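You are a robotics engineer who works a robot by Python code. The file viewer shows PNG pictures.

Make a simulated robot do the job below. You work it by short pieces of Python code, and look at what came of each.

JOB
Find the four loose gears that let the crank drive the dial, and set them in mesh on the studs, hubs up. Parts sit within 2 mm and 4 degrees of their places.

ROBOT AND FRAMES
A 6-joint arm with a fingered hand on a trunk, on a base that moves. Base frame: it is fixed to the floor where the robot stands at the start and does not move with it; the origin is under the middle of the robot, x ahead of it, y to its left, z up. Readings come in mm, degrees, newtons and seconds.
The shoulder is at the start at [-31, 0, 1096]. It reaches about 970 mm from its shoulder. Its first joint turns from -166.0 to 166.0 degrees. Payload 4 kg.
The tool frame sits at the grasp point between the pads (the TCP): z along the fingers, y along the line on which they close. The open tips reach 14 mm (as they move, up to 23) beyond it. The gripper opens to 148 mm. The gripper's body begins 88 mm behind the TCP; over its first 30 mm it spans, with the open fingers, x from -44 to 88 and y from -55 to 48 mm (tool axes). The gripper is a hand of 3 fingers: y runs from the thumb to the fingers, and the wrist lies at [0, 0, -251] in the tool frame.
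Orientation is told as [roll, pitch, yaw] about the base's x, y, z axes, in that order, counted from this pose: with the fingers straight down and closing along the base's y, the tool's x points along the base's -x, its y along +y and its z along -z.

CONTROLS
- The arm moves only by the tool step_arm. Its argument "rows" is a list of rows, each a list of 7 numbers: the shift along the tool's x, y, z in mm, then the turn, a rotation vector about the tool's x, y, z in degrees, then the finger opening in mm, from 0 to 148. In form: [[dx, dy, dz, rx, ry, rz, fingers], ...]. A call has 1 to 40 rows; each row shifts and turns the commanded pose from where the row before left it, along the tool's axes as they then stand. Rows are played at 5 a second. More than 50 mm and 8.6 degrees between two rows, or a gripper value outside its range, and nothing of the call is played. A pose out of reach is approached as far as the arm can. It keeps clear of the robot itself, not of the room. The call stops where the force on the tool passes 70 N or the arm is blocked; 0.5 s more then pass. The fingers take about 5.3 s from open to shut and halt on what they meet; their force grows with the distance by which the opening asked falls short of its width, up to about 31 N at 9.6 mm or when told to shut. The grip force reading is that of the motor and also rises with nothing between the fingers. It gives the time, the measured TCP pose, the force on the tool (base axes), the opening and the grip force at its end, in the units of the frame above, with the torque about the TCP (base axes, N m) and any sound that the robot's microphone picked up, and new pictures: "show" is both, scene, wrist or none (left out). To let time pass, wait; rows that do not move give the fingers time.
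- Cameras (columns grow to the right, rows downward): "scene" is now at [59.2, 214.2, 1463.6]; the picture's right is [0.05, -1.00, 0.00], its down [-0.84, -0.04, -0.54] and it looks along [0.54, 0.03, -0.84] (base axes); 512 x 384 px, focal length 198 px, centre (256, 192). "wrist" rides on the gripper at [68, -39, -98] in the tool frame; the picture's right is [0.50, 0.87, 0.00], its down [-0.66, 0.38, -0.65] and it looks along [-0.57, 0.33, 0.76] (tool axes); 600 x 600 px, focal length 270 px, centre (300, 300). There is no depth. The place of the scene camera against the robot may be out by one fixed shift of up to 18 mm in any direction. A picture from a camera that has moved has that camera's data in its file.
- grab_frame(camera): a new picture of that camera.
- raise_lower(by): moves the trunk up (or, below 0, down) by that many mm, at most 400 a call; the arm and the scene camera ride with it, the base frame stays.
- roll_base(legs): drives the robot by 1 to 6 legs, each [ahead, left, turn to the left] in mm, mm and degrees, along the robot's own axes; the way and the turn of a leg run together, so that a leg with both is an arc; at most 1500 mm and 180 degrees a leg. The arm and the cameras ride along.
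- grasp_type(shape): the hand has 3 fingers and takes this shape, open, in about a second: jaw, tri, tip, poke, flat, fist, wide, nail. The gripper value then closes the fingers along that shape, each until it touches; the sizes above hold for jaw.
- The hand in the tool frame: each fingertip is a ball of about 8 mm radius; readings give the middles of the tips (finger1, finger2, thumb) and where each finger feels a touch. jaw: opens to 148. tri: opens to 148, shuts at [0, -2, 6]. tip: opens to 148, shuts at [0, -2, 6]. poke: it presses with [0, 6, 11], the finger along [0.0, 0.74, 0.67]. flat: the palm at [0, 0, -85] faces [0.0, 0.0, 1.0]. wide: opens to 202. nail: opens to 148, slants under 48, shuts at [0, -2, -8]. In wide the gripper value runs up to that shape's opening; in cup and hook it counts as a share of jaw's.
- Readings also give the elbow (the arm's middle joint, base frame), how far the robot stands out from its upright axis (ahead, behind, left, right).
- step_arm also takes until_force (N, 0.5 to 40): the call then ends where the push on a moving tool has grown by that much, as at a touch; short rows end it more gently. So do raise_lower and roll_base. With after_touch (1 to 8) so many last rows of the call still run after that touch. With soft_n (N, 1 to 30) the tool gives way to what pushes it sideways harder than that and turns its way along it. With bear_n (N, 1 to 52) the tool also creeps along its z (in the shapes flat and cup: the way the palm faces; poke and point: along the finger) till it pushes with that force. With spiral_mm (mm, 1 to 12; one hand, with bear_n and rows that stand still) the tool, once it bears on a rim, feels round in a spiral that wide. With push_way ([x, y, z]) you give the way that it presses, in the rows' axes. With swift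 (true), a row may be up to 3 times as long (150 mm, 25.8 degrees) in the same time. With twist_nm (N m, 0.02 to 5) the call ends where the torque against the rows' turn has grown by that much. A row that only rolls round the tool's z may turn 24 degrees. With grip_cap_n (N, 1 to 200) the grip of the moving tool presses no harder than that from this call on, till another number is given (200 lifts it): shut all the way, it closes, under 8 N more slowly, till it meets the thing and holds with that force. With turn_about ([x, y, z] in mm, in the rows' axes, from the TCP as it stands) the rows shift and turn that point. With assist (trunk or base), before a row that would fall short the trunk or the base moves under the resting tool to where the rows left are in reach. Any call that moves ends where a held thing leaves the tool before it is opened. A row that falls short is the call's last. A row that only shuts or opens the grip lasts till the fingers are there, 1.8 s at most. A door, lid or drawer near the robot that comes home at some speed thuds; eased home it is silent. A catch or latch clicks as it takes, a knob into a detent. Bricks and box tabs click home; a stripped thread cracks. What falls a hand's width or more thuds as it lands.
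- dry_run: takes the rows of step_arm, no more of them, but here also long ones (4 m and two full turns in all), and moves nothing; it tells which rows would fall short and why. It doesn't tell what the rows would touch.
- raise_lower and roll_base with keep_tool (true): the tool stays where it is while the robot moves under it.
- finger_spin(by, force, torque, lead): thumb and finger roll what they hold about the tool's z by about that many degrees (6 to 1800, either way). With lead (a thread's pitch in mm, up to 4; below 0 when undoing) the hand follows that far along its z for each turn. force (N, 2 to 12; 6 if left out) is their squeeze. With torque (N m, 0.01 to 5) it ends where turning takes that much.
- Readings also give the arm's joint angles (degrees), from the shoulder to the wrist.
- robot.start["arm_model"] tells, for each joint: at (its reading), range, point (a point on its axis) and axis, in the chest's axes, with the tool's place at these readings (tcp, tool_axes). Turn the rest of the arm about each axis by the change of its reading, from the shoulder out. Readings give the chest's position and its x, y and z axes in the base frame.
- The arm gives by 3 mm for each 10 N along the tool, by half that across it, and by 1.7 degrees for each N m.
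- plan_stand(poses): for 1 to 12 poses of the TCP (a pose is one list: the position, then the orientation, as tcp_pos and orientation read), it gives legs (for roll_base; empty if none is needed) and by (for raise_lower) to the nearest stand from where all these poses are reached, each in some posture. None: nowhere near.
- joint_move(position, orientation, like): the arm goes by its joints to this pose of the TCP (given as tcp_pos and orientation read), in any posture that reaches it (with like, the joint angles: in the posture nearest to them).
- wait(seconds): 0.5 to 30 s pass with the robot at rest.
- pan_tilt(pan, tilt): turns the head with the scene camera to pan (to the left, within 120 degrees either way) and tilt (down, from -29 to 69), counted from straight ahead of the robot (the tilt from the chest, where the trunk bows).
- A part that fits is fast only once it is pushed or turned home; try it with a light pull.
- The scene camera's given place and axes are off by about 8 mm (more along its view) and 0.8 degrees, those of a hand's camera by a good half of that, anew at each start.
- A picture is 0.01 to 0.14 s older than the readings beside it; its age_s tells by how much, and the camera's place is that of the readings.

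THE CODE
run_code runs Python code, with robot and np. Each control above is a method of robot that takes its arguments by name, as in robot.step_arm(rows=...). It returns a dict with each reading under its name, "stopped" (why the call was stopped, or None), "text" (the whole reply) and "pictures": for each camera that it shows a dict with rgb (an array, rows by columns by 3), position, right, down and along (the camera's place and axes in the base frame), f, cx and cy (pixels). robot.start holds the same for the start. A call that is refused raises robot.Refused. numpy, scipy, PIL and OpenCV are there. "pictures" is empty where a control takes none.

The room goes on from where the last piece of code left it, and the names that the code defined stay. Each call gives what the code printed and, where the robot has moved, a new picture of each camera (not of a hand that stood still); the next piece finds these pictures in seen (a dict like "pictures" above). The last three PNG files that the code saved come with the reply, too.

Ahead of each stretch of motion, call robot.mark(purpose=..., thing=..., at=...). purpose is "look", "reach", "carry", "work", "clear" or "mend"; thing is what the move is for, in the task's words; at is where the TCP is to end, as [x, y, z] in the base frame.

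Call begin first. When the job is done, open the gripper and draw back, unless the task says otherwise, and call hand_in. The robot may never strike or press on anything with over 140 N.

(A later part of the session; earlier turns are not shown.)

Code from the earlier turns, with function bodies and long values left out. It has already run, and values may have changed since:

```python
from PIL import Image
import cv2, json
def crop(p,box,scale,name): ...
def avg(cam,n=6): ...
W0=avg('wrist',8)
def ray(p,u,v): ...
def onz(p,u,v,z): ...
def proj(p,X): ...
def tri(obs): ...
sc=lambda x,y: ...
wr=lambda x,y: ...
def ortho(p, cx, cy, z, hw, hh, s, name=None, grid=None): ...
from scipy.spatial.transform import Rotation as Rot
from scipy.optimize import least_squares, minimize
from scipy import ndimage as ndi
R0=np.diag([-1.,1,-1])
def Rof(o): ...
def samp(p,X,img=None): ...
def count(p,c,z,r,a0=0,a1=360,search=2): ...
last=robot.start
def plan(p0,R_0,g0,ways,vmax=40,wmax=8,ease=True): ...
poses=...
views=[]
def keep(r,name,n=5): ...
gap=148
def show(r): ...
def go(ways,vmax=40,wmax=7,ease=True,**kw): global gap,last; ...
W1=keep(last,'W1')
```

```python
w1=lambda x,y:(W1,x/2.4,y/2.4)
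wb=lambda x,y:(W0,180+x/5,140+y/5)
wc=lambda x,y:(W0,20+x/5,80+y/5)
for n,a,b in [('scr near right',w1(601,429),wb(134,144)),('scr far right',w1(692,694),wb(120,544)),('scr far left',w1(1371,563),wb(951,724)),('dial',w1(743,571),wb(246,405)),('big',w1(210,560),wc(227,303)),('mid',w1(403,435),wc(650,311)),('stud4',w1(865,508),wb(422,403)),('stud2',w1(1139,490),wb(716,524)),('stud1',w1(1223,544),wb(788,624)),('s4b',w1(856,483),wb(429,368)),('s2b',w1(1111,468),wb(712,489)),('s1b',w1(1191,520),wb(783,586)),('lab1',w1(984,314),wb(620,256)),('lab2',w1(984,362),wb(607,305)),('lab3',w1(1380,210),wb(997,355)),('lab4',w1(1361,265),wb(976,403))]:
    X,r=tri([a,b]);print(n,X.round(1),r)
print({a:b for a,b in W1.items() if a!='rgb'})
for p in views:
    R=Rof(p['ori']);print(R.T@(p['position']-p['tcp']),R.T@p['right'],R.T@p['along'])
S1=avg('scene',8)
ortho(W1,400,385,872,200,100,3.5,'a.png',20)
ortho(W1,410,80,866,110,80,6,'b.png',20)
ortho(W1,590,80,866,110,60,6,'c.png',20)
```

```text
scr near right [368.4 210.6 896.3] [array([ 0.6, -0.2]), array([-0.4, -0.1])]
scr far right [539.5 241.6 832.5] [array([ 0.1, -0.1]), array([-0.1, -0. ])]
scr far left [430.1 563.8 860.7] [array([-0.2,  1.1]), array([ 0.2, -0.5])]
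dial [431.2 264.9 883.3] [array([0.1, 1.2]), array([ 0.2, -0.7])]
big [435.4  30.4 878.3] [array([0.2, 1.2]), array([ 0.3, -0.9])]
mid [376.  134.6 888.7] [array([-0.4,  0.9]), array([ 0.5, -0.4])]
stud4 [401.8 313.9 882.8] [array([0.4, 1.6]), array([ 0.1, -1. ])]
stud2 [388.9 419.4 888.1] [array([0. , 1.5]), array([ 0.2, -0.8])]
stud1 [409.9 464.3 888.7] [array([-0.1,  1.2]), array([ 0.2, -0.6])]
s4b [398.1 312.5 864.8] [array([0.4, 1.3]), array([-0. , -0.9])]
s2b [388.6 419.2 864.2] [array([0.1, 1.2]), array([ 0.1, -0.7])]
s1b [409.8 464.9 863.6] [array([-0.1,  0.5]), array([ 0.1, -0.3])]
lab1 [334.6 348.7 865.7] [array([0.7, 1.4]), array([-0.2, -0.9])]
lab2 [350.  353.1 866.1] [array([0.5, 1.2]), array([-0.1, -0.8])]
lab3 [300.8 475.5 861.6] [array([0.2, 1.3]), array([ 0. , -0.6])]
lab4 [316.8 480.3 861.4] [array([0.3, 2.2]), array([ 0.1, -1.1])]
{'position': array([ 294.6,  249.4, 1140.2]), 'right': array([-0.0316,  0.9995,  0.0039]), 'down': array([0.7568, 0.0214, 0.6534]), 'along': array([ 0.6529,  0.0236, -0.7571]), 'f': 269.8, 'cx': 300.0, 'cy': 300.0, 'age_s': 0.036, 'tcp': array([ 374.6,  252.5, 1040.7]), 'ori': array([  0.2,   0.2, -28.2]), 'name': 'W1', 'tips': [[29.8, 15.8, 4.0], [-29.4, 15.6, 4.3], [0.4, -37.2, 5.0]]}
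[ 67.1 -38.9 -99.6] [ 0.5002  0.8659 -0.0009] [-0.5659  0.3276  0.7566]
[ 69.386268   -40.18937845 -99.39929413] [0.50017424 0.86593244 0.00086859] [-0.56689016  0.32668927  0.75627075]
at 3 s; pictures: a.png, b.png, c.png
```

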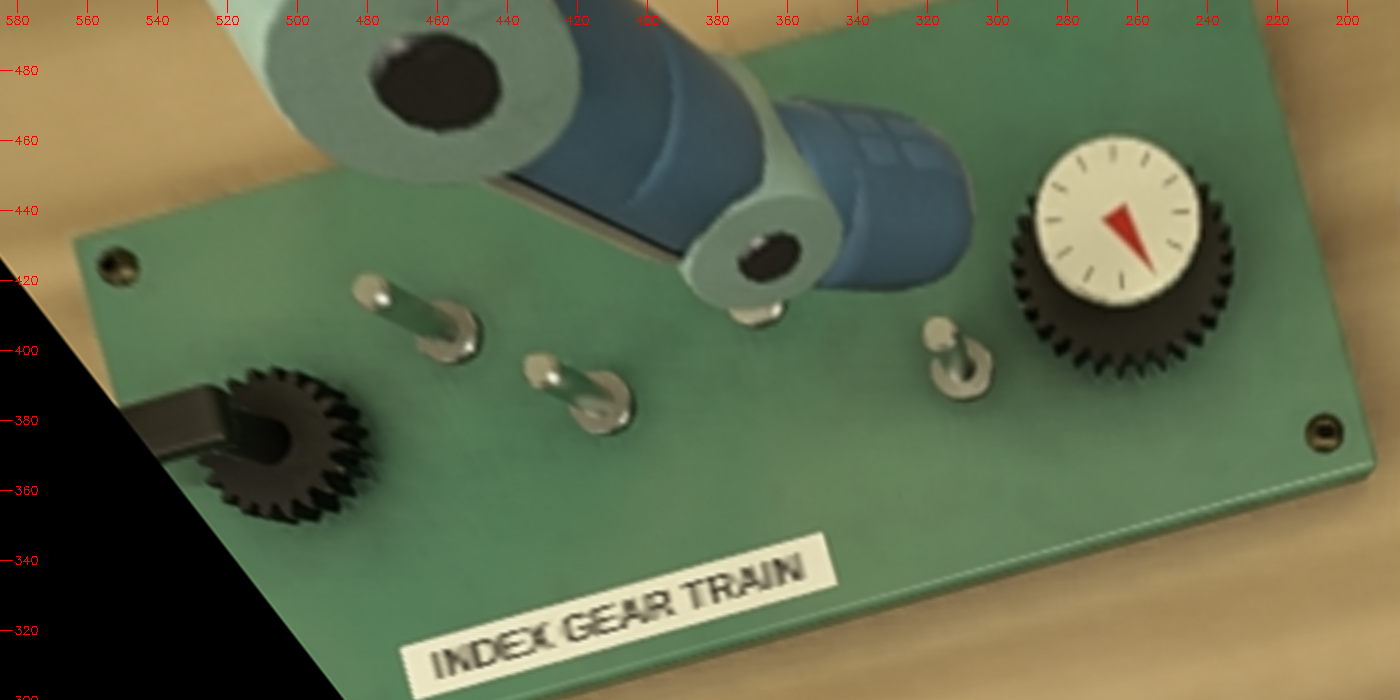

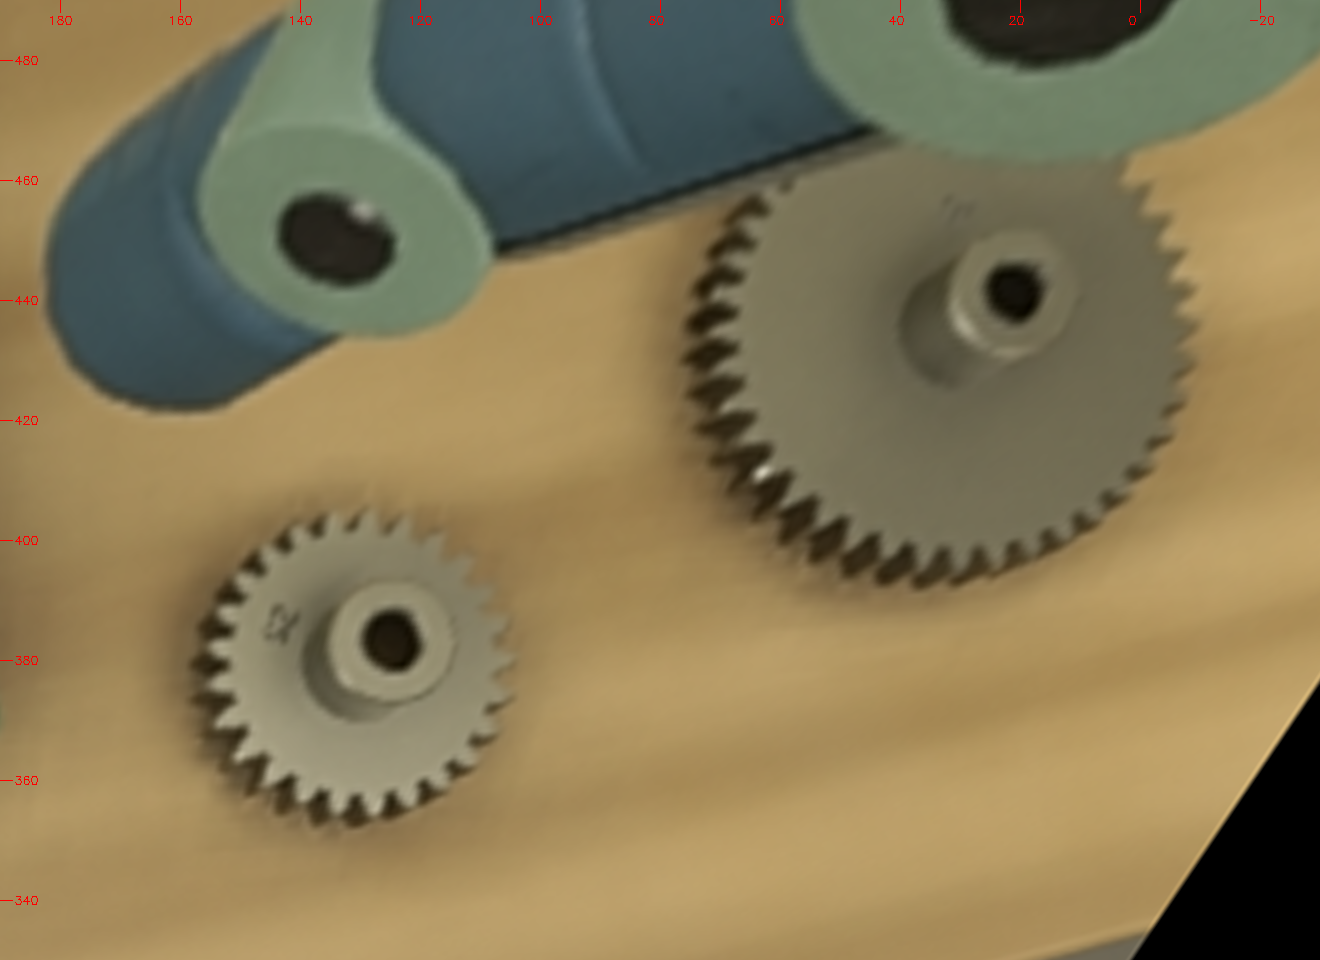

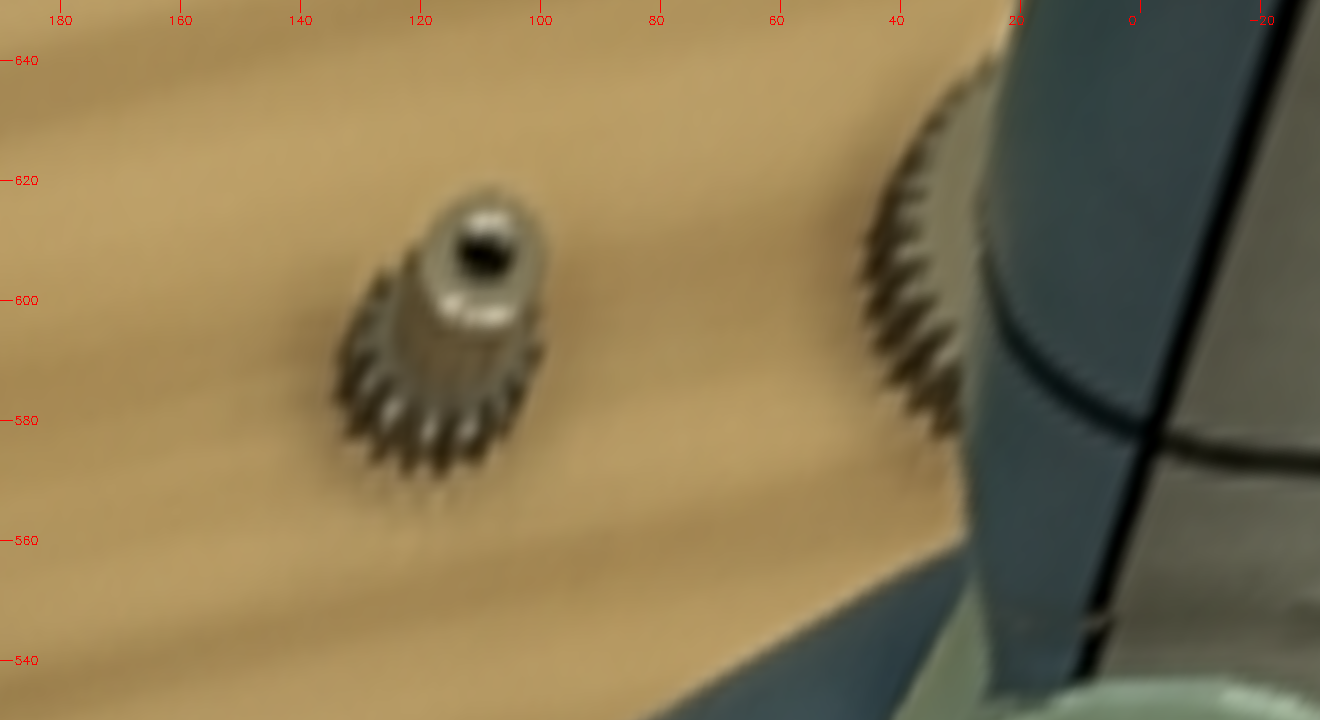

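```python
Rc0=Rof(W0['ori']).T@np.stack([W0['right'],W0['down'],W0['along']],1); tc0=Rof(W0['ori']).T@(W0['position']-W0['tcp'])
def toolpose(p):
    R=np.stack([p['right'],p['down'],p['along']],1)@np.linalg.inv(Rc0); R=Rot.from_matrix(R).as_matrix()
    return p['position']-R@tc0,Rot.from_matrix(R@R0).as_euler('xyz',degrees=True)
print(toolpose(W1))
cmd=[np.array([372,252,1040.]),np.array([0,0,-28.])]
def go(ways,vmax=40,wmax=7,ease=True,tail=0,**kw):
    global last,gap,cmd
    rows=plan(cmd[0],Rof(cmd[1]),gap,ways,vmax,wmax,ease)
    rows+=[[0,0,0,0,0,0,ways[-1][2]]]*tail
    last=robot.step_arm(rows=rows,**kw);gap=ways[-1][2]
    w=ways[-1];cmd=[np.array(w[0],float),np.array([0,0,w[1]] if np.isscalar(w[1]) else w[1],float)]
    print('\n'.join(l for l in last['text'].split('\n') if not l.startswith(('elbow','trunk','robot x','stands','chest','head','joint'))));return last
def keep(name,n=5):
    p=avg('wrist',n);p['tcp'],p['ori']=toolpose(p);p['name']=name;p['tips']=last['fingertips'];views.append(p)
    print(name,'tool from cam',p['tcp'].round(2),p['ori'].round(2));return p
W1['tcp'],W1['ori']=toolpose(W1)
go([((378,137,945),-28,46),((378,131,922),-28,46)],vmax=25)
W2=keep('W2')
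crop(W2,(100,60,500,380),3,'a.png')
```

```text
(array([ 372.03537316,  252.2726366 , 1040.54413744]), array([  0.13009489,   0.12353719, -28.20191912]))
t: 4.9
tcp_pos: [378.7, 131.0, 921.5]
orientation: [0.2, 0.2, -28.1]
contact_force: [-0.8, 0.6, 0.7]
ft_torque: [-0.02, 0.01, 0.0]
finger_gap: 47.2
grip_force: 0.1
shape: jaw
fingertips: [[26.3, 15.0, 5.8], [-25.7, 15.2, 5.5], [-0.2, -31.4, 6.1]]
W2 tool from cam [379.23 132.47 921.97] [  0.14   0.19 -28.03]
at 5 s; pictures: scene, wrist, a.png
```

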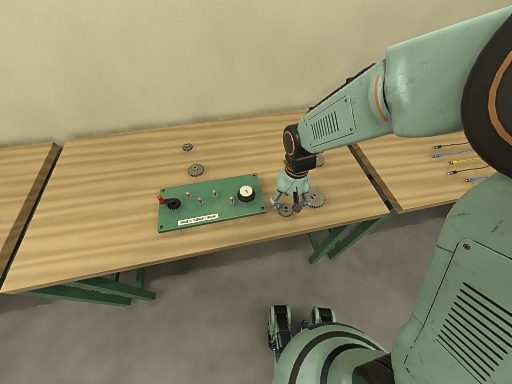

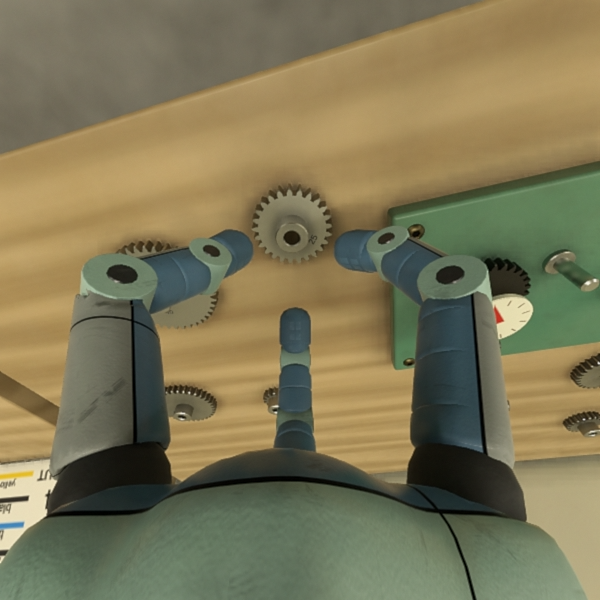

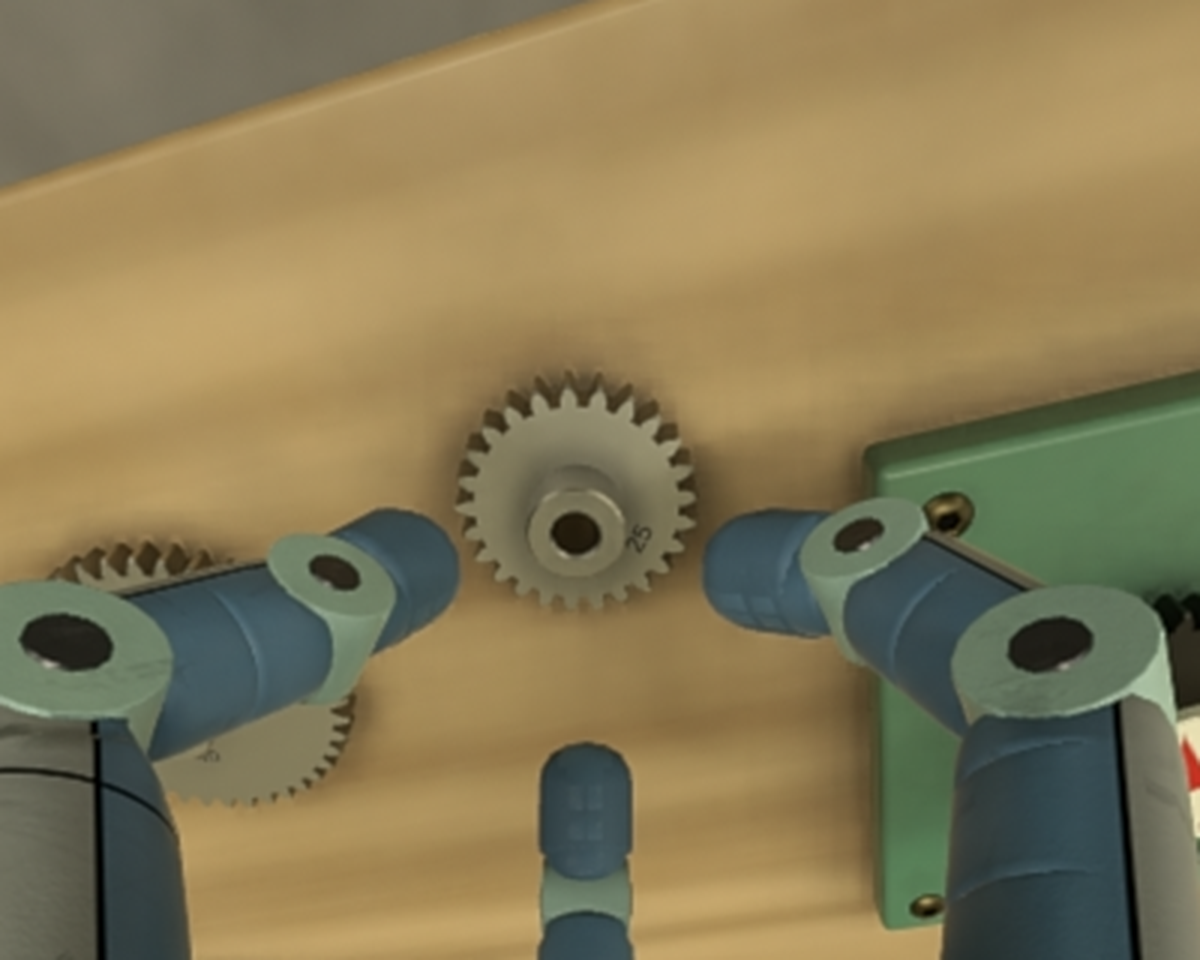

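```python
w2=lambda x,y:(W2,100+x/3,60+y/3)
for n,o in [('scr near right',[w1(601,429),wb(134,144),w2(948,514)]),('scr far right',[w1(692,694),wb(120,544),w2(928,906)]),('mid',[w1(403,435),wc(650,311),w2(575.5,534)]),('stud4',[w1(865,508),wb(422,403),(W2,591,285)]),('C',[wc(134,774),(W2,182,413)]),('E',[wb(625,824)]*1+[(W2,605,384)])]:
    X,r=tri(o);print(n,X.round(1),r)
print({a:b for a,b in W2.items() if a!='rgb'});print({a:b for a,b in seen['wrist'].items() if a!='rgb'})
ortho(W2,380,130,863,40,40,14,'a.png',10)
crop(W2,(450,220,600,450),5,'b.png')
crop(W2,(130,360,300,440),7,'c.png')
```

```text
scr near right [378.6 205.9 865.2] [array([0.9, 0.7]), array([-0.1, -1.4]), array([-0.3,  1.7])]
scr far right [516.1 243.2 863. ] [array([0.8, 0.5]), array([ 0.1, -0.9]), array([-0.8,  0.9])]
mid [381.7 128.  871.9] [array([0.7, 1.2]), array([-0.2, -1.5]), array([0.4, 1.1])]
stud4 [398.  312.6 890.6] [array([1.2, 1. ]), array([-0.1, -1.3]), array([-1.1,  1.2])]
C [633.6  -7.3 858.3] [array([1.1, 0.3]), array([-1.2,  0.3])]
E [552.8 477.9 856.3] [array([-1.1,  1. ]), array([ 1.8, -2.4])]
{'position': array([ 301.9,  129.3, 1021.7]), 'right': array([-0.0346,  0.9994,  0.0046]), 'down': array([0.7573, 0.0232, 0.6527]), 'along': array([ 0.6521,  0.0261, -0.7577]), 'f': 269.8, 'cx': 300.0, 'cy': 300.0, 'age_s': 0.027, 'tcp': array([379.23337626, 132.4741232 , 921.97410638]), 'ori': array([  0.13998795,   0.18937251, -28.02987949]), 'name': 'W2', 'tips': [[26.3, 15.0, 5.8], [-25.7, 15.2, 5.5], [-0.2, -31.4, 6.1]]}
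{'position': array([ 301.9,  129.3, 1021.7]), 'right': array([-0.0346,  0.9994,  0.0046]), 'down': array([0.7573, 0.0232, 0.6527]), 'along': array([ 0.6521,  0.0261, -0.7577]), 'f': 269.8, 'cx': 300.0, 'cy': 300.0, 'age_s': 0.027}
at 5 s; pictures: a.png, b.png, c.png
```

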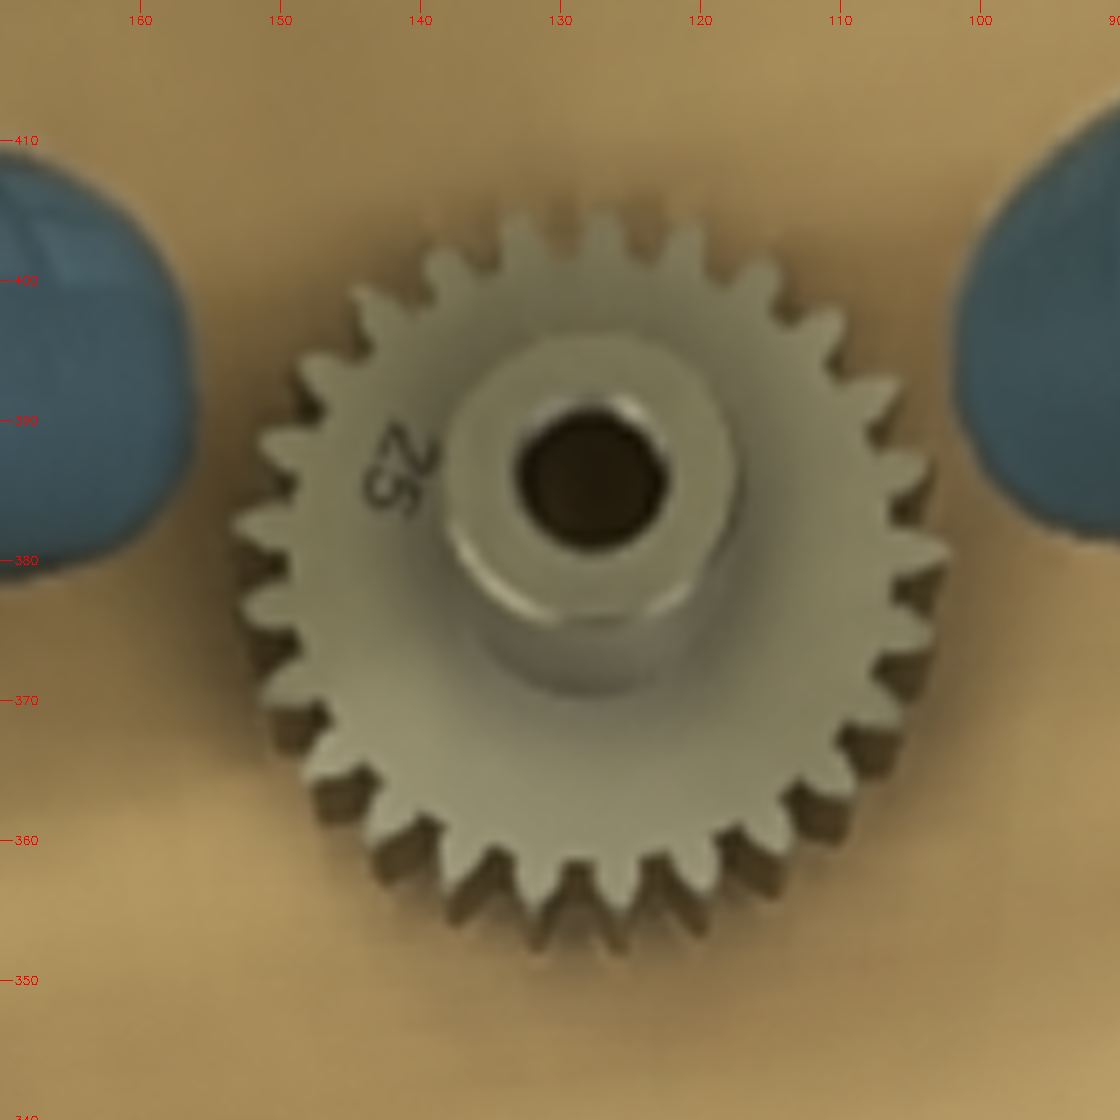

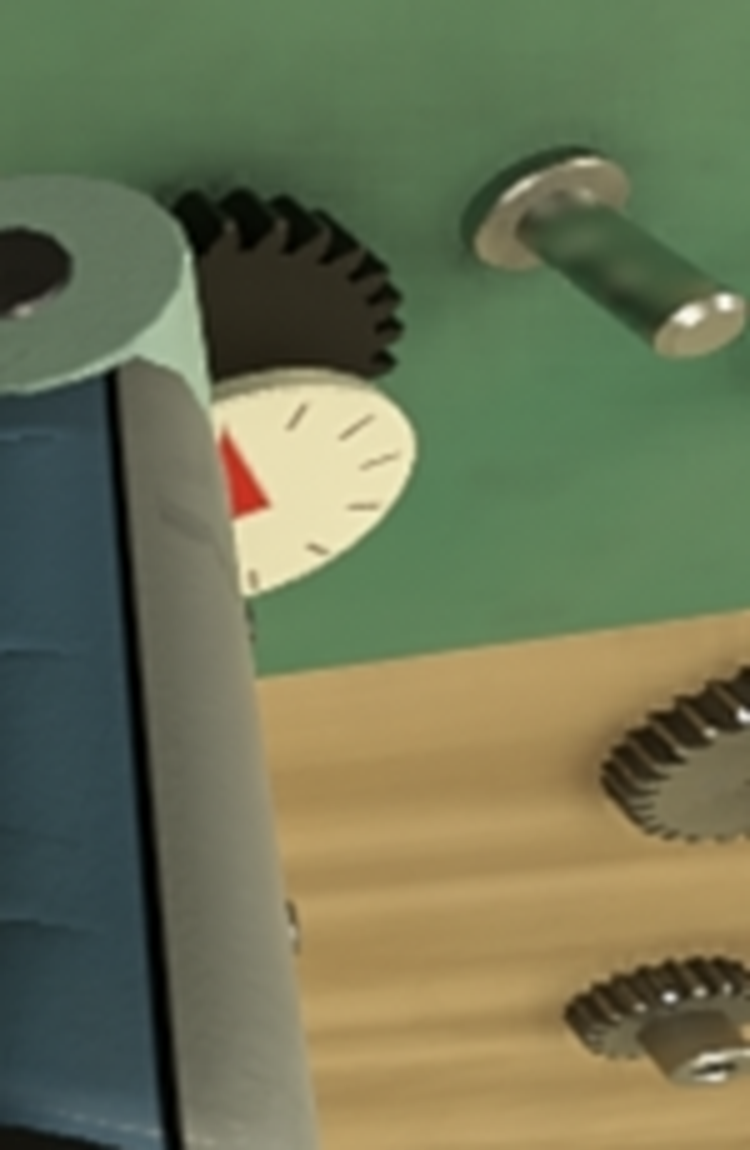

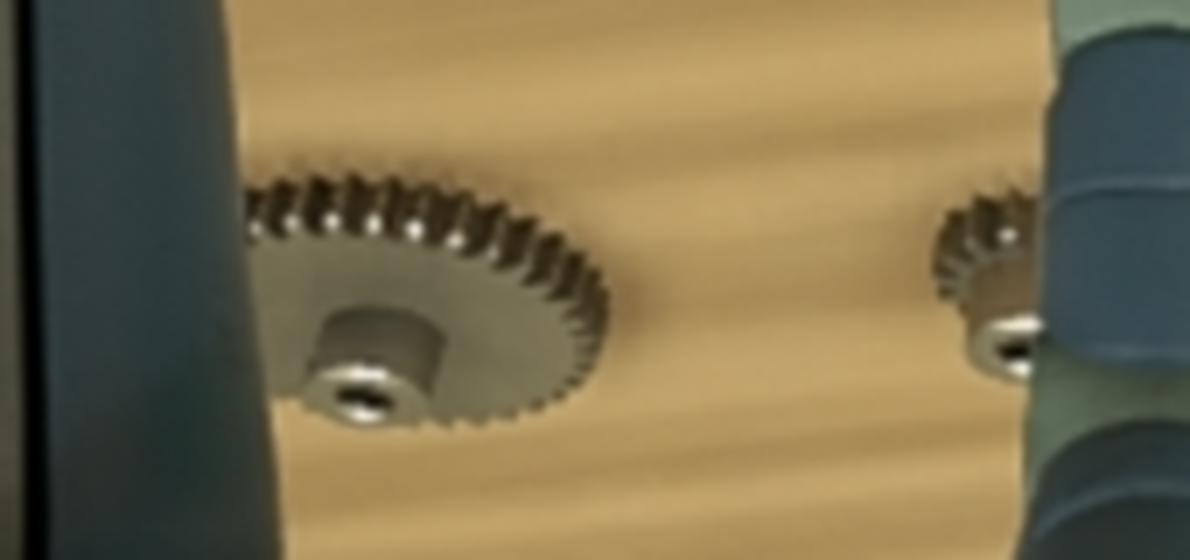

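```python
def ballcirc(p,C,r):
    d=C-p['position'];L=np.linalg.norm(d);d=d/L;a=np.cross(d,[0,0,1.]);a/=np.linalg.norm(a);b=np.cross(d,a)
    t=np.linspace(0,2*np.pi,60)[:,None]
    return proj(p,p['position']+d*(L-r*r/L)+(a*np.cos(t)+b*np.sin(t))*r*np.sqrt(1-r*r/L/L))
def overlay(p,box,s,curves,name,col=(255,0,0)):
    im=np.array(Image.fromarray(p['rgb']).crop(box).resize((int((box[2]-box[0])*s),int((box[3]-box[1])*s)),Image.LANCZOS))
    for c in curves:
        q=((np.array(c)-box[:2])*s-.5)*16
        cv2.polylines(im,[q.round().astype(np.int32)],True,col,1,cv2.LINE_AA,4)
    Image.fromarray(im).save(name)
R=Rof(W2['ori'])
overlay(W2,(190,170,400,350),6,[ballcirc(W2,W2['tcp']+R@np.array(t),8) for t in W2['tips']],'a.png')
for t in W2['tips']: print(proj(W2,W2['tcp']+R@np.array(t)))
```

```text
[358.61274049 251.15732799]
[300.61232761 322.59049234]
[238.97873923 250.34797636]
at 5 s; pictures: a.png
```

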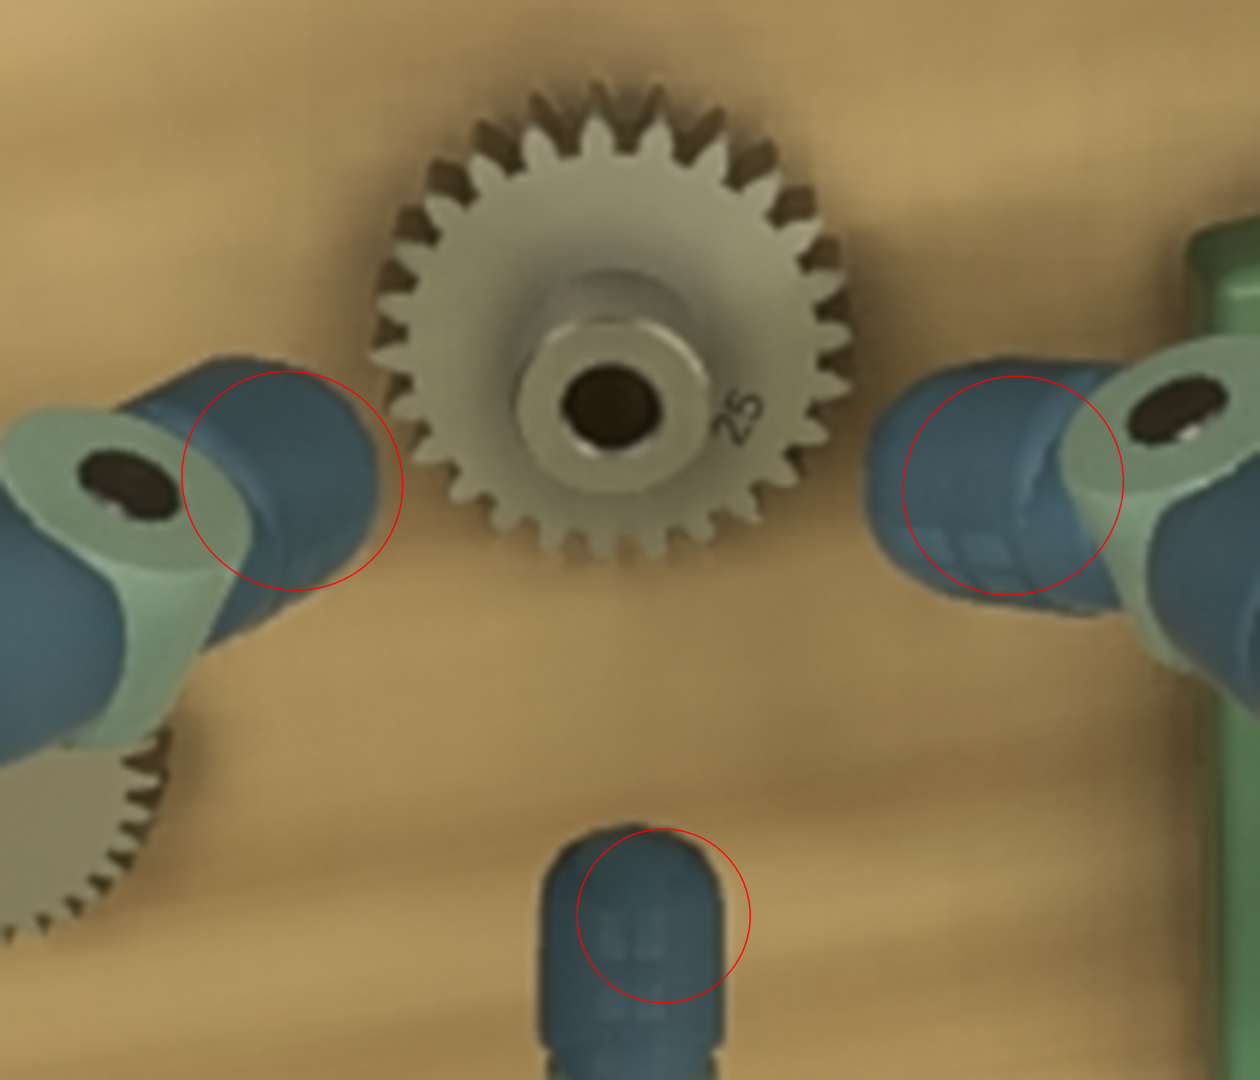

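```python
def blob(p,X,kind,rad):
    s=8;im=ortho(p,X[0],X[1],X[2],rad,rad,s).astype(float)
    n=im.shape[0];ii,jj=np.mgrid[:n,:n]+.5;rr=np.hypot(ii-n/2,jj-n/2)/s
    if kind=='dark': g=-im.mean(2)
    elif kind=='screw': g=im[...,0]-im[...,1]
    elif kind=='white': g=im[...,0]
    hi=np.percentile(g[rr<rad*.6],90 if kind!='screw' else 70);lo=np.median(g[(rr>rad*.75)&(rr<rad)])
    m=ndi.binary_fill_holes(g>(hi+lo)/2);lab,k=ndi.label(m)
    ids,c=np.unique(lab[(rr<rad*.5)&(lab>0)],return_counts=True);m=lab==ids[c.argmax()]
    Y=np.array([X[0]+rad-ii[m].mean()/s,X[1]+rad-jj[m].mean()/s,X[2]])
    return Y,2*np.sqrt(m.sum()/np.pi)/s
OBS={} # (view,name)->(u,v,sigma)
V={'W0':W0,'W1':W1,'W2':W2}
def addblob(vn,name,uv,z,kind,rad,sig=.25):
    p=V[vn];X=onz(p,uv[0],uv[1],z)
    for i in range(2): X,d=blob(p,X,kind,rad)
    q=proj(p,X);OBS[vn,name]=(q[0],q[1],sig);print(vn,name,q.round(2),(q-uv).round(2),round(d,2))
def add(vn,name,uv,sig=.4): OBS[vn,name]=(uv[0],uv[1],sig)
addblob('W0','scNR',wb(134,144)[1:],863,'screw',9);addblob('W0','scFR',wb(120,544)[1:],863,'screw',9);addblob('W0','scFL',wb(951,724)[1:],863,'screw',9);addblob('W0','scNL',wb(1125,407)[1:],863,'screw',9)
addblob('W1','scNR',w1(601,429)[1:],863,'screw',9);addblob('W1','scFR',w1(692,694)[1:],863,'screw',9);addblob('W1','scFL',w1(1371,563)[1:],863,'screw',9)
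addblob('W2','scFR',w2(928,906)[1:],863,'screw',8,.5);add('W2','scNR',w2(948,514)[1:],.5)
addblob('W0','B',wc(650,311)[1:],872,'dark',9);addblob('W1','B',w1(403,435)[1:],872,'dark',9);addblob('W2','B',w2(575.5,534)[1:],872,'dark',9)
addblob('W0','A',wc(227,303)[1:],872,'dark',9);addblob('W1','A',w1(210,560)[1:],872,'dark',9)
addblob('W0','C',wc(134,774)[1:],872,'dark',9,.4);addblob('W2','C',(182.4,417),872,'dark',9,.4)
addblob('W1','D',w1(480,806)[1:],872,'dark',9,.4);addblob('W2','D',(275.3,410),872,'dark',8,.6)
addblob('W0','dial',wb(246,405)[1:],890,'white',32,.4);addblob('W1','dial',w1(743,571)[1:],890,'white',32,.4)
for n,a,b in [('s4',w1(865,508),wb(422,403)),('s2',w1(1139,490),wb(716,524)),('s1',w1(1223,544),wb(788,624)),('lab1',w1(984,314),wb(620,256)),('lab2',w1(984,362),wb(607,305)),('lab3',w1(1380,210),wb(997,355)),('lab4',w1(1361,265),wb(976,403))]:
    add('W1',n,a[1:]);add('W0',n,b[1:])
add('W2','s4',(450+702/5,220+326/5),.5)
GROUP={'sc':['scNR','scFR','scFL','scNL'],'lab':['lab1','lab2','lab3','lab4'],'hub':['A','B','C','D'],'stud':['s1','s2','s3','s4'],'dial':['dial']}
Z0={'sc':863,'lab':862,'hub':872,'stud':890,'dial':890}
TOOLOBS=[((26.3,15.1,5.8),(353.4,250.3),1.),((-26,15.1,5.6),(295.3,322.3),.8),((0,-31.2,6),(233.8,249.5),1.)]
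def camof(tcp,ori,ext,dp=np.zeros(6),base=None):
    R=Rot.from_rotvec(dp[3:],degrees=True).as_matrix()@Rof(ori)
    Rc=R@Rot.from_matrix(Rc0).as_matrix()@Rot.from_rotvec(ext[3:6],degrees=True).as_matrix()
    q=dict(base) if base else {}
    q.update(position=np.array(tcp)+dp[:3]+R@(tc0+ext[:3]),right=Rc[:,0],down=Rc[:,1],along=Rc[:,2],f=269.8,cx=300.,cy=300.);return q
def BA(verbose=True):
    global EXT,PT,CV,DP
    vs=sorted({k[0] for k in OBS});ns=sorted({k[1] for k in OBS});gs=list(GROUP);gof={n:g for g in gs for n in GROUP[g]}
    x0=[np.zeros(6+6*len(vs)),[Z0[g] for g in gs]]
    for n in ns:
        k=[k for k in OBS if k[1]==n][-1];x0.append(onz(V[k[0]],*OBS[k][:2],Z0[gof[n]])[:2])
    x0=np.concatenate(x0)
    def un(x):
        ext=x[:6];dp={v:x[6+6*i:12+6*i] for i,v in enumerate(vs)};o=6+6*len(vs);z=dict(zip(gs,x[o:o+len(gs)]));o+=len(gs)
        return ext,dp,{n:np.r_[x[o+2*i:o+2*i+2],z[gof[n]]] for i,n in enumerate(ns)},z
    def res(x):
        ext,dp,pt,z=un(x);c={v:camof(V[v]['tcp'],V[v]['ori'],ext,dp[v]) for v in vs}
        r=[(proj(c[k[0]],pt[k[1]])-o[:2])/o[2] for k,o in OBS.items()]
        c0=camof([0,0,0],[0,0,0],ext)
        r+=[(proj(c0,R0@np.array(t))-uv)/s for t,uv,s in TOOLOBS]
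        r+=[ext/[3,3,3,.4,.4,.4]]+[dp[v]/[.6,.6,.6,.08,.08,.08] for v in vs]+[[(z[g]-Z0[g])/30 for g in gs]]
        return np.concatenate(r)
    s=least_squares(res,x0,loss='soft_l1');EXT,DP,PT,z=un(s.x);sd=np.sqrt(np.diag(np.linalg.inv(s.jac.T@s.jac)))
    CV={v:camof(V[v]['tcp'],V[v]['ori'],EXT,DP[v],V[v]) for v in vs}
    print('ext',EXT.round(2),'sd',sd[:6].round(2),'cost',s.cost)
    for v in vs: print(v,DP[v].round(2))
    if verbose:
        for n in ns: print(n,PT[n].round(2),{k[0]:(proj(CV[k[0]],PT[n])-o[:2]).round(1).tolist() for k,o in OBS.items() if k[1]==n})
BA()
```

```text
W0 scNR [206.98 168.92] [0.18 0.12] 10.49
W0 scFR [204.2  249.01] [0.2  0.21] 10.47
W0 scFL [370.52 284.89] [0.32 0.09] 10.18
W0 scNL [405.16 221.5 ] [0.16 0.1 ] 10.58
W1 scNR [250.94 179.04] [0.52 0.29] 11.04
W1 scFR [288.59 289.48] [0.25 0.31] 10.92
W1 scFL [571.76 234.72] [0.51 0.14] 11.24
W2 scFR [411.6  362.63] [2.27 0.63] 11.18
W0 B [150.09 142.07] [ 0.09 -0.13] 9.12
W1 B [167.87 182.04] [-0.05  0.79] 9.79
W2 B [292.02 237.95] [ 0.19 -0.05] 9.7
W0 A [ 65.87 140.9 ] [0.47 0.3 ] 8.99
W1 A [ 88.05 233.84] [0.55 0.51] 9.43
W0 C [ 47.39 235.4 ] [0.59 0.6 ] 8.0
W2 C [182.17 416.79] [-0.23 -0.21] 7.63
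W1 D [200.24 335.81] [ 0.24 -0.02] 7.82
W2 D [275.22 410.04] [-0.08  0.04] 5.2
W0 dial [229.19 221.78] [-0.01  0.78] 43.67
W1 dial [309.71 239.09] [0.13 1.18] 43.83
ext [ 0.66  1.98 -0.25  0.07  0.21  0.07] sd [0.72 0.59 0.95 0.18 0.23 0.23] cost 11.026481711416608
W0 [-0.06 -0.36  0.02 -0.02  0.01  0.  ]
W1 [ 0.32  0.99 -0.26  0.05  0.    0.04]
W2 [-0.24 -0.22  0.23 -0.02 -0.02 -0.04]
A [440.2   28.27 868.2 ] {'W0': [-0.1, -0.0], 'W1': [0.1, -0.0]}
B [382.94 130.29 868.2 ] {'W0': [-0.1, 0.0], 'W1': [0.1, 0.1], 'W2': [-0.0, -0.1]}
C [621.83   2.99 868.2 ] {'W0': [0.4, 0.0], 'W2': [-0.3, 0.1]}
D [603.72 115.25 868.2 ] {'W1': [-0.4, -0.0], 'W2': [0.8, 0.3]}
dial [425.05 268.46 895.46] {'W0': [0.1, -0.1], 'W1': [-0.0, 0.0]}
lab1 [334.19 353.18 862.74] {'W1': [-0.1, 0.0], 'W0': [0.2, -0.0]}
lab2 [349.81 357.82 862.74] {'W1': [-0.2, -0.0], 'W0': [0.3, 0.1]}
lab3 [299.75 478.75 862.74] {'W1': [0.0, -0.1], 'W0': [-0.2, 0.3]}
lab4 [315.15 482.97 862.74] {'W1': [0.1, 0.2], 'W0': [-0.1, -0.5]}
s1 [407.96 466.86 890.79] {'W1': [-0.1, -0.0], 'W0': [0.1, 0.1]}
s2 [386.8  421.63 890.79] {'W1': [0.0, 0.1], 'W0': [-0.0, -0.1]}
s4 [397.47 315.71 890.79] {'W1': [0.2, 0.3], 'W0': [-0.3, -0.3], 'W2': [0.0, -0.2]}
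scFL [427.62 566.18 863.71] {'W0': [-0.0, 0.1], 'W1': [-0.0, -0.1]}
scFR [515.24 247.28 863.71] {'W0': [0.0, 0.0], 'W1': [0.1, -0.1], 'W2': [-1.4, -0.1]}
scNL [291.11 528.76 863.71] {'W0': [-0.0, 0.0]}
scNR [378.85 209.56 863.71] {'W0': [-0.0, -0.0], 'W1': [-0.1, -0.1], 'W2': [0.2, 0.9]}
at 5 s; pictures: none, as the robot has not moved
```

```python
SH=dict(ded=2.5,add=1.8,wr=1.9,wp=1.4,wt=.55,T=10.)
def outline(N,ph,sh=None):
    sh=sh or SH
    prof=[(N-sh['ded'],-sh['wr']),(N,-sh['wp']),(N+sh['add'],-sh['wt']),(N+sh['add'],sh['wt']),(N,sh['wp']),(N-sh['ded'],sh['wr'])]
    r=np.tile([a for a,b in prof],N);a=np.radians(ph)+np.repeat(np.arange(N)*2*np.pi/N,6)+np.tile([b/a for a,b in prof],N)
    return np.stack([r*np.cos(a),r*np.sin(a),0*r],1)
def fingermask(p):
    im=p['rgb'].astype(float)
    return ndi.binary_dilation((im[...,2]>im[...,0]*1.08+3),iterations=3)
def gfit(p,N,c,ph=None,free='xyp',sh=None,excl=None,arc=None,tilt=(0,0),name=None,band=(5,4),quiet=False):
    """c: centre of the top face. renders top/side/background masks, regresses colours"""
    sh=dict(sh or SH);c=np.array(c,float);SS=4
    t=np.linspace(0,2*np.pi,60);uv=proj(p,c+np.stack([np.cos(t),np.sin(t),0*t],1)*(N+9))
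    x0,y0=np.maximum(np.floor(uv.min(0)).astype(int)-2,0);x1,y1=np.minimum(np.ceil(uv.max(0)).astype(int)+2,p['rgb'].shape[1::-1])
    I=p['rgb'][y0:y1,x0:x1].astype(float);vv,uu=np.mgrid[y0:y1,x0:x1]+.5
    d=p['along']+((uu-p['cx'])/p['f'])[...,None]*p['right']+((vv-p['cy'])/p['f'])[...,None]*p['down']
    X=p['position']+d*((c[2]-p['position'][2])/d[...,2])[...,None];rr=np.hypot(X[...,0]-c[0],X[...,1]-c[1]);an=np.arctan2(X[...,1]-c[1],X[...,0]-c[0])
    M=(rr>N-band[0])&(rr<N+band[1])&~fingermask(p)[y0:y1,x0:x1]
    if excl is not None: M&=~excl[y0:y1,x0:x1]
    if arc is not None:
        A=np.zeros_like(M)
        for a0,a1 in arc: A|=((np.degrees(an)-a0)%360)<(a1-a0)
        M&=A
    K=12;da=np.abs((an[M][:,None]-np.arange(K)*2*np.pi/K+np.pi)%(2*np.pi)-np.pi);B=np.clip(1-da/(2*np.pi/K),0,1);Y=I[M]
    def cover(Ps):
        m=np.zeros(((y1-y0)*SS,(x1-x0)*SS),np.uint8)
        for P in Ps: cv2.fillPoly(m,[(((proj(p,P)-[x0,y0])*SS-.5)*64).round().astype(np.int32)],255,cv2.LINE_8,6)
        return cv2.GaussianBlur(cv2.resize(m.astype(np.float32)/255,(x1-x0,y1-y0),interpolation=cv2.INTER_AREA),(0,0),.6)[M]
    base=dict(x=c[0],y=c[1],z=c[2],p=ph or 0,a=tilt[0],b=tilt[1],**sh);keys=list(free)
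    step={**{k:.2 for k in sh},'x':.4,'y':.4,'z':.8,'p':30/N,'a':1.5,'b':1.5,'T':1}
    vd=(c-p['position']);vd=vd/vd[2]
    def geo(q):
        Rt=Rot.from_rotvec([q['a'],q['b'],0],degrees=True).as_matrix();cc=np.array([q['x'],q['y'],c[2]])+vd*(q['z']-c[2])
        return outline(N,q['p'],q)@Rt.T+cc,Rt[:,2],cc
    def cost(q):
        P,n,_=geo(q);top=cover([P]);al=cover([P-n*q['T']*f for f in np.linspace(0,1,7)])
        A=np.hstack([B*top[:,None],B*(al-top)[:,None],B*(1-al)[:,None]])
        w=np.linalg.solve(A.T@A+1e-2*np.eye(3*K),A.T@Y);return np.sqrt(np.mean((A@w-Y)**2))
    if ph is None:
        base['p']=min(np.arange(0,1,1/12)*360/N,key=lambda a:cost({**base,'p':a}))
    for it in range(2):
        f=lambda x:cost({**base,**{k:base[k]+step[k]*v for k,v in zip(keys,x)}})
        n=len(keys);o=minimize(f,np.zeros(n),method='Nelder-Mead',options=dict(initial_simplex=np.vstack([np.zeros(n),np.eye(n)*(1,-.6)[it]]),xatol=.03,fatol=.003,maxfev=70*n))
        base={**base,**{k:base[k]+step[k]*v for k,v in zip(keys,o.x)}}
    P,n,cc=geo(base);base.update(c=cc,cost=o.fun,N=N,P=P);base['p']%=360/N
    if name: overlay(p,(x0,y0,x1,y1),int(1000/max(x1-x0,y1-y0)),[proj(p,P)],name)
    if not quiet: print('N',N,'c',cc.round(2),'ph %.2f cost %.2f'%(base['p'],o.fun),{k:round(float(base[k]),2) for k in keys if k not in('x','y','z','p')})
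    return base
import time;t0=time.time()
g=gfit(CV['W2'],25,[383,130.3,857.5]);print(time.time()-t0)
g=gfit(CV['W2'],25,g['c'],g['p'],free=['x','y','p','ded','add','wr','wp','wt','T'],name='a.png',band=(5,6));print(time.time()-t0)
gB=g
g1=gfit(CV['W1'],25,g['c'],sh={k:g[k] for k in SH});g0=gfit(CV['W0'],25,g['c'],sh={k:g[k] for k in SH})
print(tri([(CV[v],*proj(CV[v],q['c'])) for v,q in [('W0',g0),('W1',g1),('W2',g)]]))
```

```text
N 25 c [383.01 130.33 857.5 ] ph 12.16 cost 8.36 {}
0.1401965618133545
N 25 c [382.86 130.33 857.5 ] ph 12.21 cost 8.10 {'ded': 2.75, 'add': 1.24, 'wr': 1.98, 'wp': 1.25, 'wt': 0.41, 'T': 10.07}
0.7007038593292236
N 25 c [382.49 130.59 857.5 ] ph 12.21 cost 7.88 {}
N 25 c [382.46 130.5  857.5 ] ph 12.05 cost 7.38 {}
(array([382.68198528, 130.40604818, 857.28336343]), [array([-0. ,  0.1]), array([-0.1,  0.1]), array([ 0.1, -0.4])])
at 5 s; pictures: a.png
```

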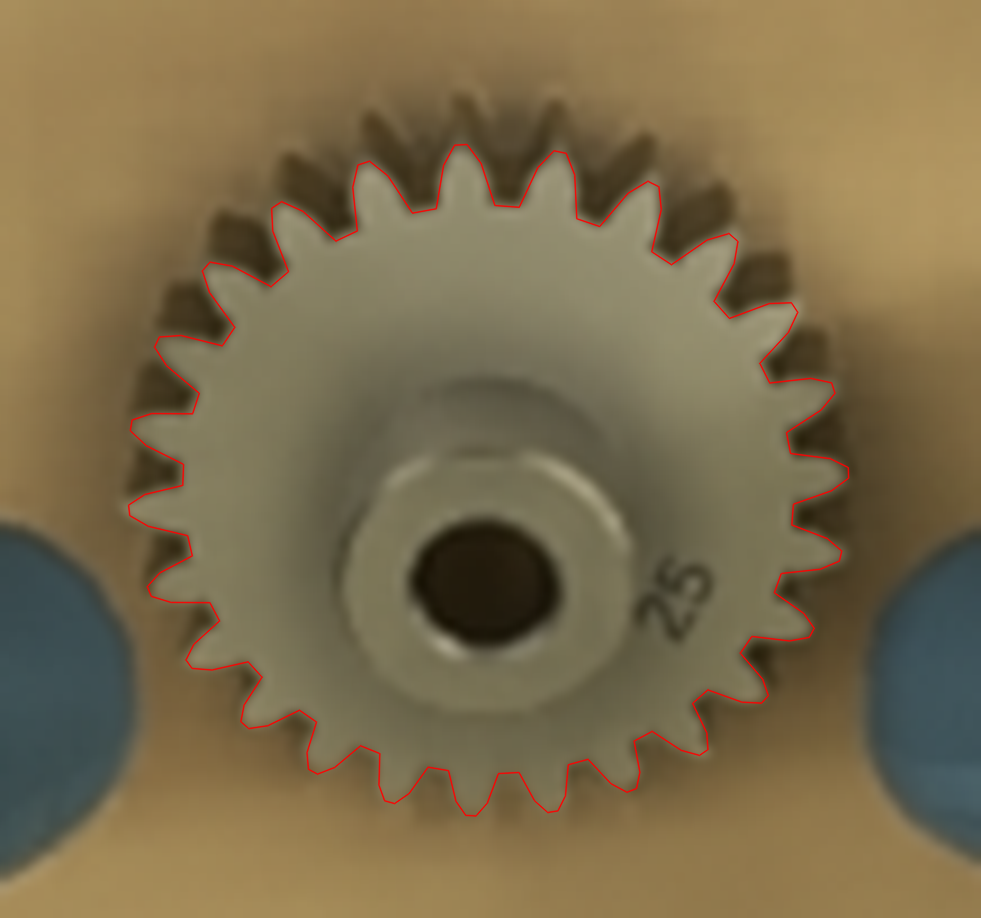

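```python
SH.update({k:gB[k] for k in SH});SH['T']=10
def whitemask(p): return ndi.binary_dilation(p['rgb'][...,2]>150,iterations=3)
for nm,v,c,Ns,arc in [('dial','W1',[425,268.5,875.5],(29,30,31),[(60,300)]),('dial','W0',[425,268.5,875.5],(30,),[(60,300)]),('crank','W1',[373.5,509,875.5],(19,20,21),[(110,400)]),('crank','W0',[373.5,509,875.5],(20,),[(120,360)]),('A','W0',[440.2,28.3,857.4],(39,40,41),None),('A','W1',[440.2,28.3,857.4],(40,),[(60,300)]),('C','W2',[621.8,3,857.4],(34,35,36),[(-40,220)]),('C','W0',[621.8,3,857.4],(35,),[(170,350)]),('D','W1',[603.7,115.2,857.4],(14,15,16),[(70,270)])]:
    for N in Ns:
        print(nm,v,end=' ');g=gfit(CV[v],N,c,arc=arc,excl=whitemask(CV[v]) if nm=='dial' else None,name={('dial','W1',30):'a.png',('crank','W1',20):'b.png',('C','W2',35):'c.png'}.get((nm,v,N)))
s3=onz(CV['W0'],*wb(556,537)[1:],890.8);print(s3,np.linalg.norm(s3-PT['s2']),np.linalg.norm(s3-PT['s4']))
```

```text
dial W1 N 29 c [424.2  268.91 875.5 ] ph 4.80 cost 8.38 {}
dial W1 N 30 c [425.64 268.53 875.5 ] ph 9.95 cost 4.58 {}
dial W1 N 31 c [426.86 268.74 875.5 ] ph 4.10 cost 5.56 {}
dial W0 N 30 c [425.74 268.43 875.5 ] ph 10.05 cost 3.48 {}
crank W1 N 19 c [373.88 509.13 875.5 ] ph 17.89 cost 9.60 {}
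crank W1 N 20 c [372.65 510.01 875.5 ] ph 15.53 cost 6.75 {}
crank W1 N 21 c [373.16 509.32 875.5 ] ph 4.15 cost 10.33 {}
crank W0 N 20 c [372.81 509.76 875.5 ] ph 15.49 cost 3.31 {}
A W0 N 39 c [438.54  29.27 857.4 ] ph 5.77 cost 11.41 {}
A W0 N 40 c [439.73  28.73 857.4 ] ph 0.56 cost 8.88 {}
A W0 N 41 c [441.03  28.03 857.4 ] ph 4.30 cost 10.64 {}
A W1 N 40 c [439.61  28.93 857.4 ] ph 0.70 cost 9.46 {}
C W2 N 34 c [620.4    5.18 857.4 ] ph 2.48 cost 16.10 {}
C W2 N 35 c [620.37   4.01 857.4 ] ph 5.19 cost 20.11 {}
C W2 N 36 c [620.25   2.45 857.4 ] ph 7.17 cost 20.31 {}
C W0 N 35 c [621.47   2.71 857.4 ] ph 5.28 cost 7.83 {}
D W1 N 14 c [601.84 115.4  857.4 ] ph 11.01 cost 12.11 {}
D W1 N 15 c [603.15 115.95 857.4 ] ph 23.20 cost 11.33 {}
D W1 N 16 c [603.44 115.9  857.4 ] ph 8.08 cost 12.42 {}
[418.68056979 376.92323041 890.8       ] 54.90699131796939 64.7825644011339
at 5 s; pictures: a.png, b.png, c.png
```

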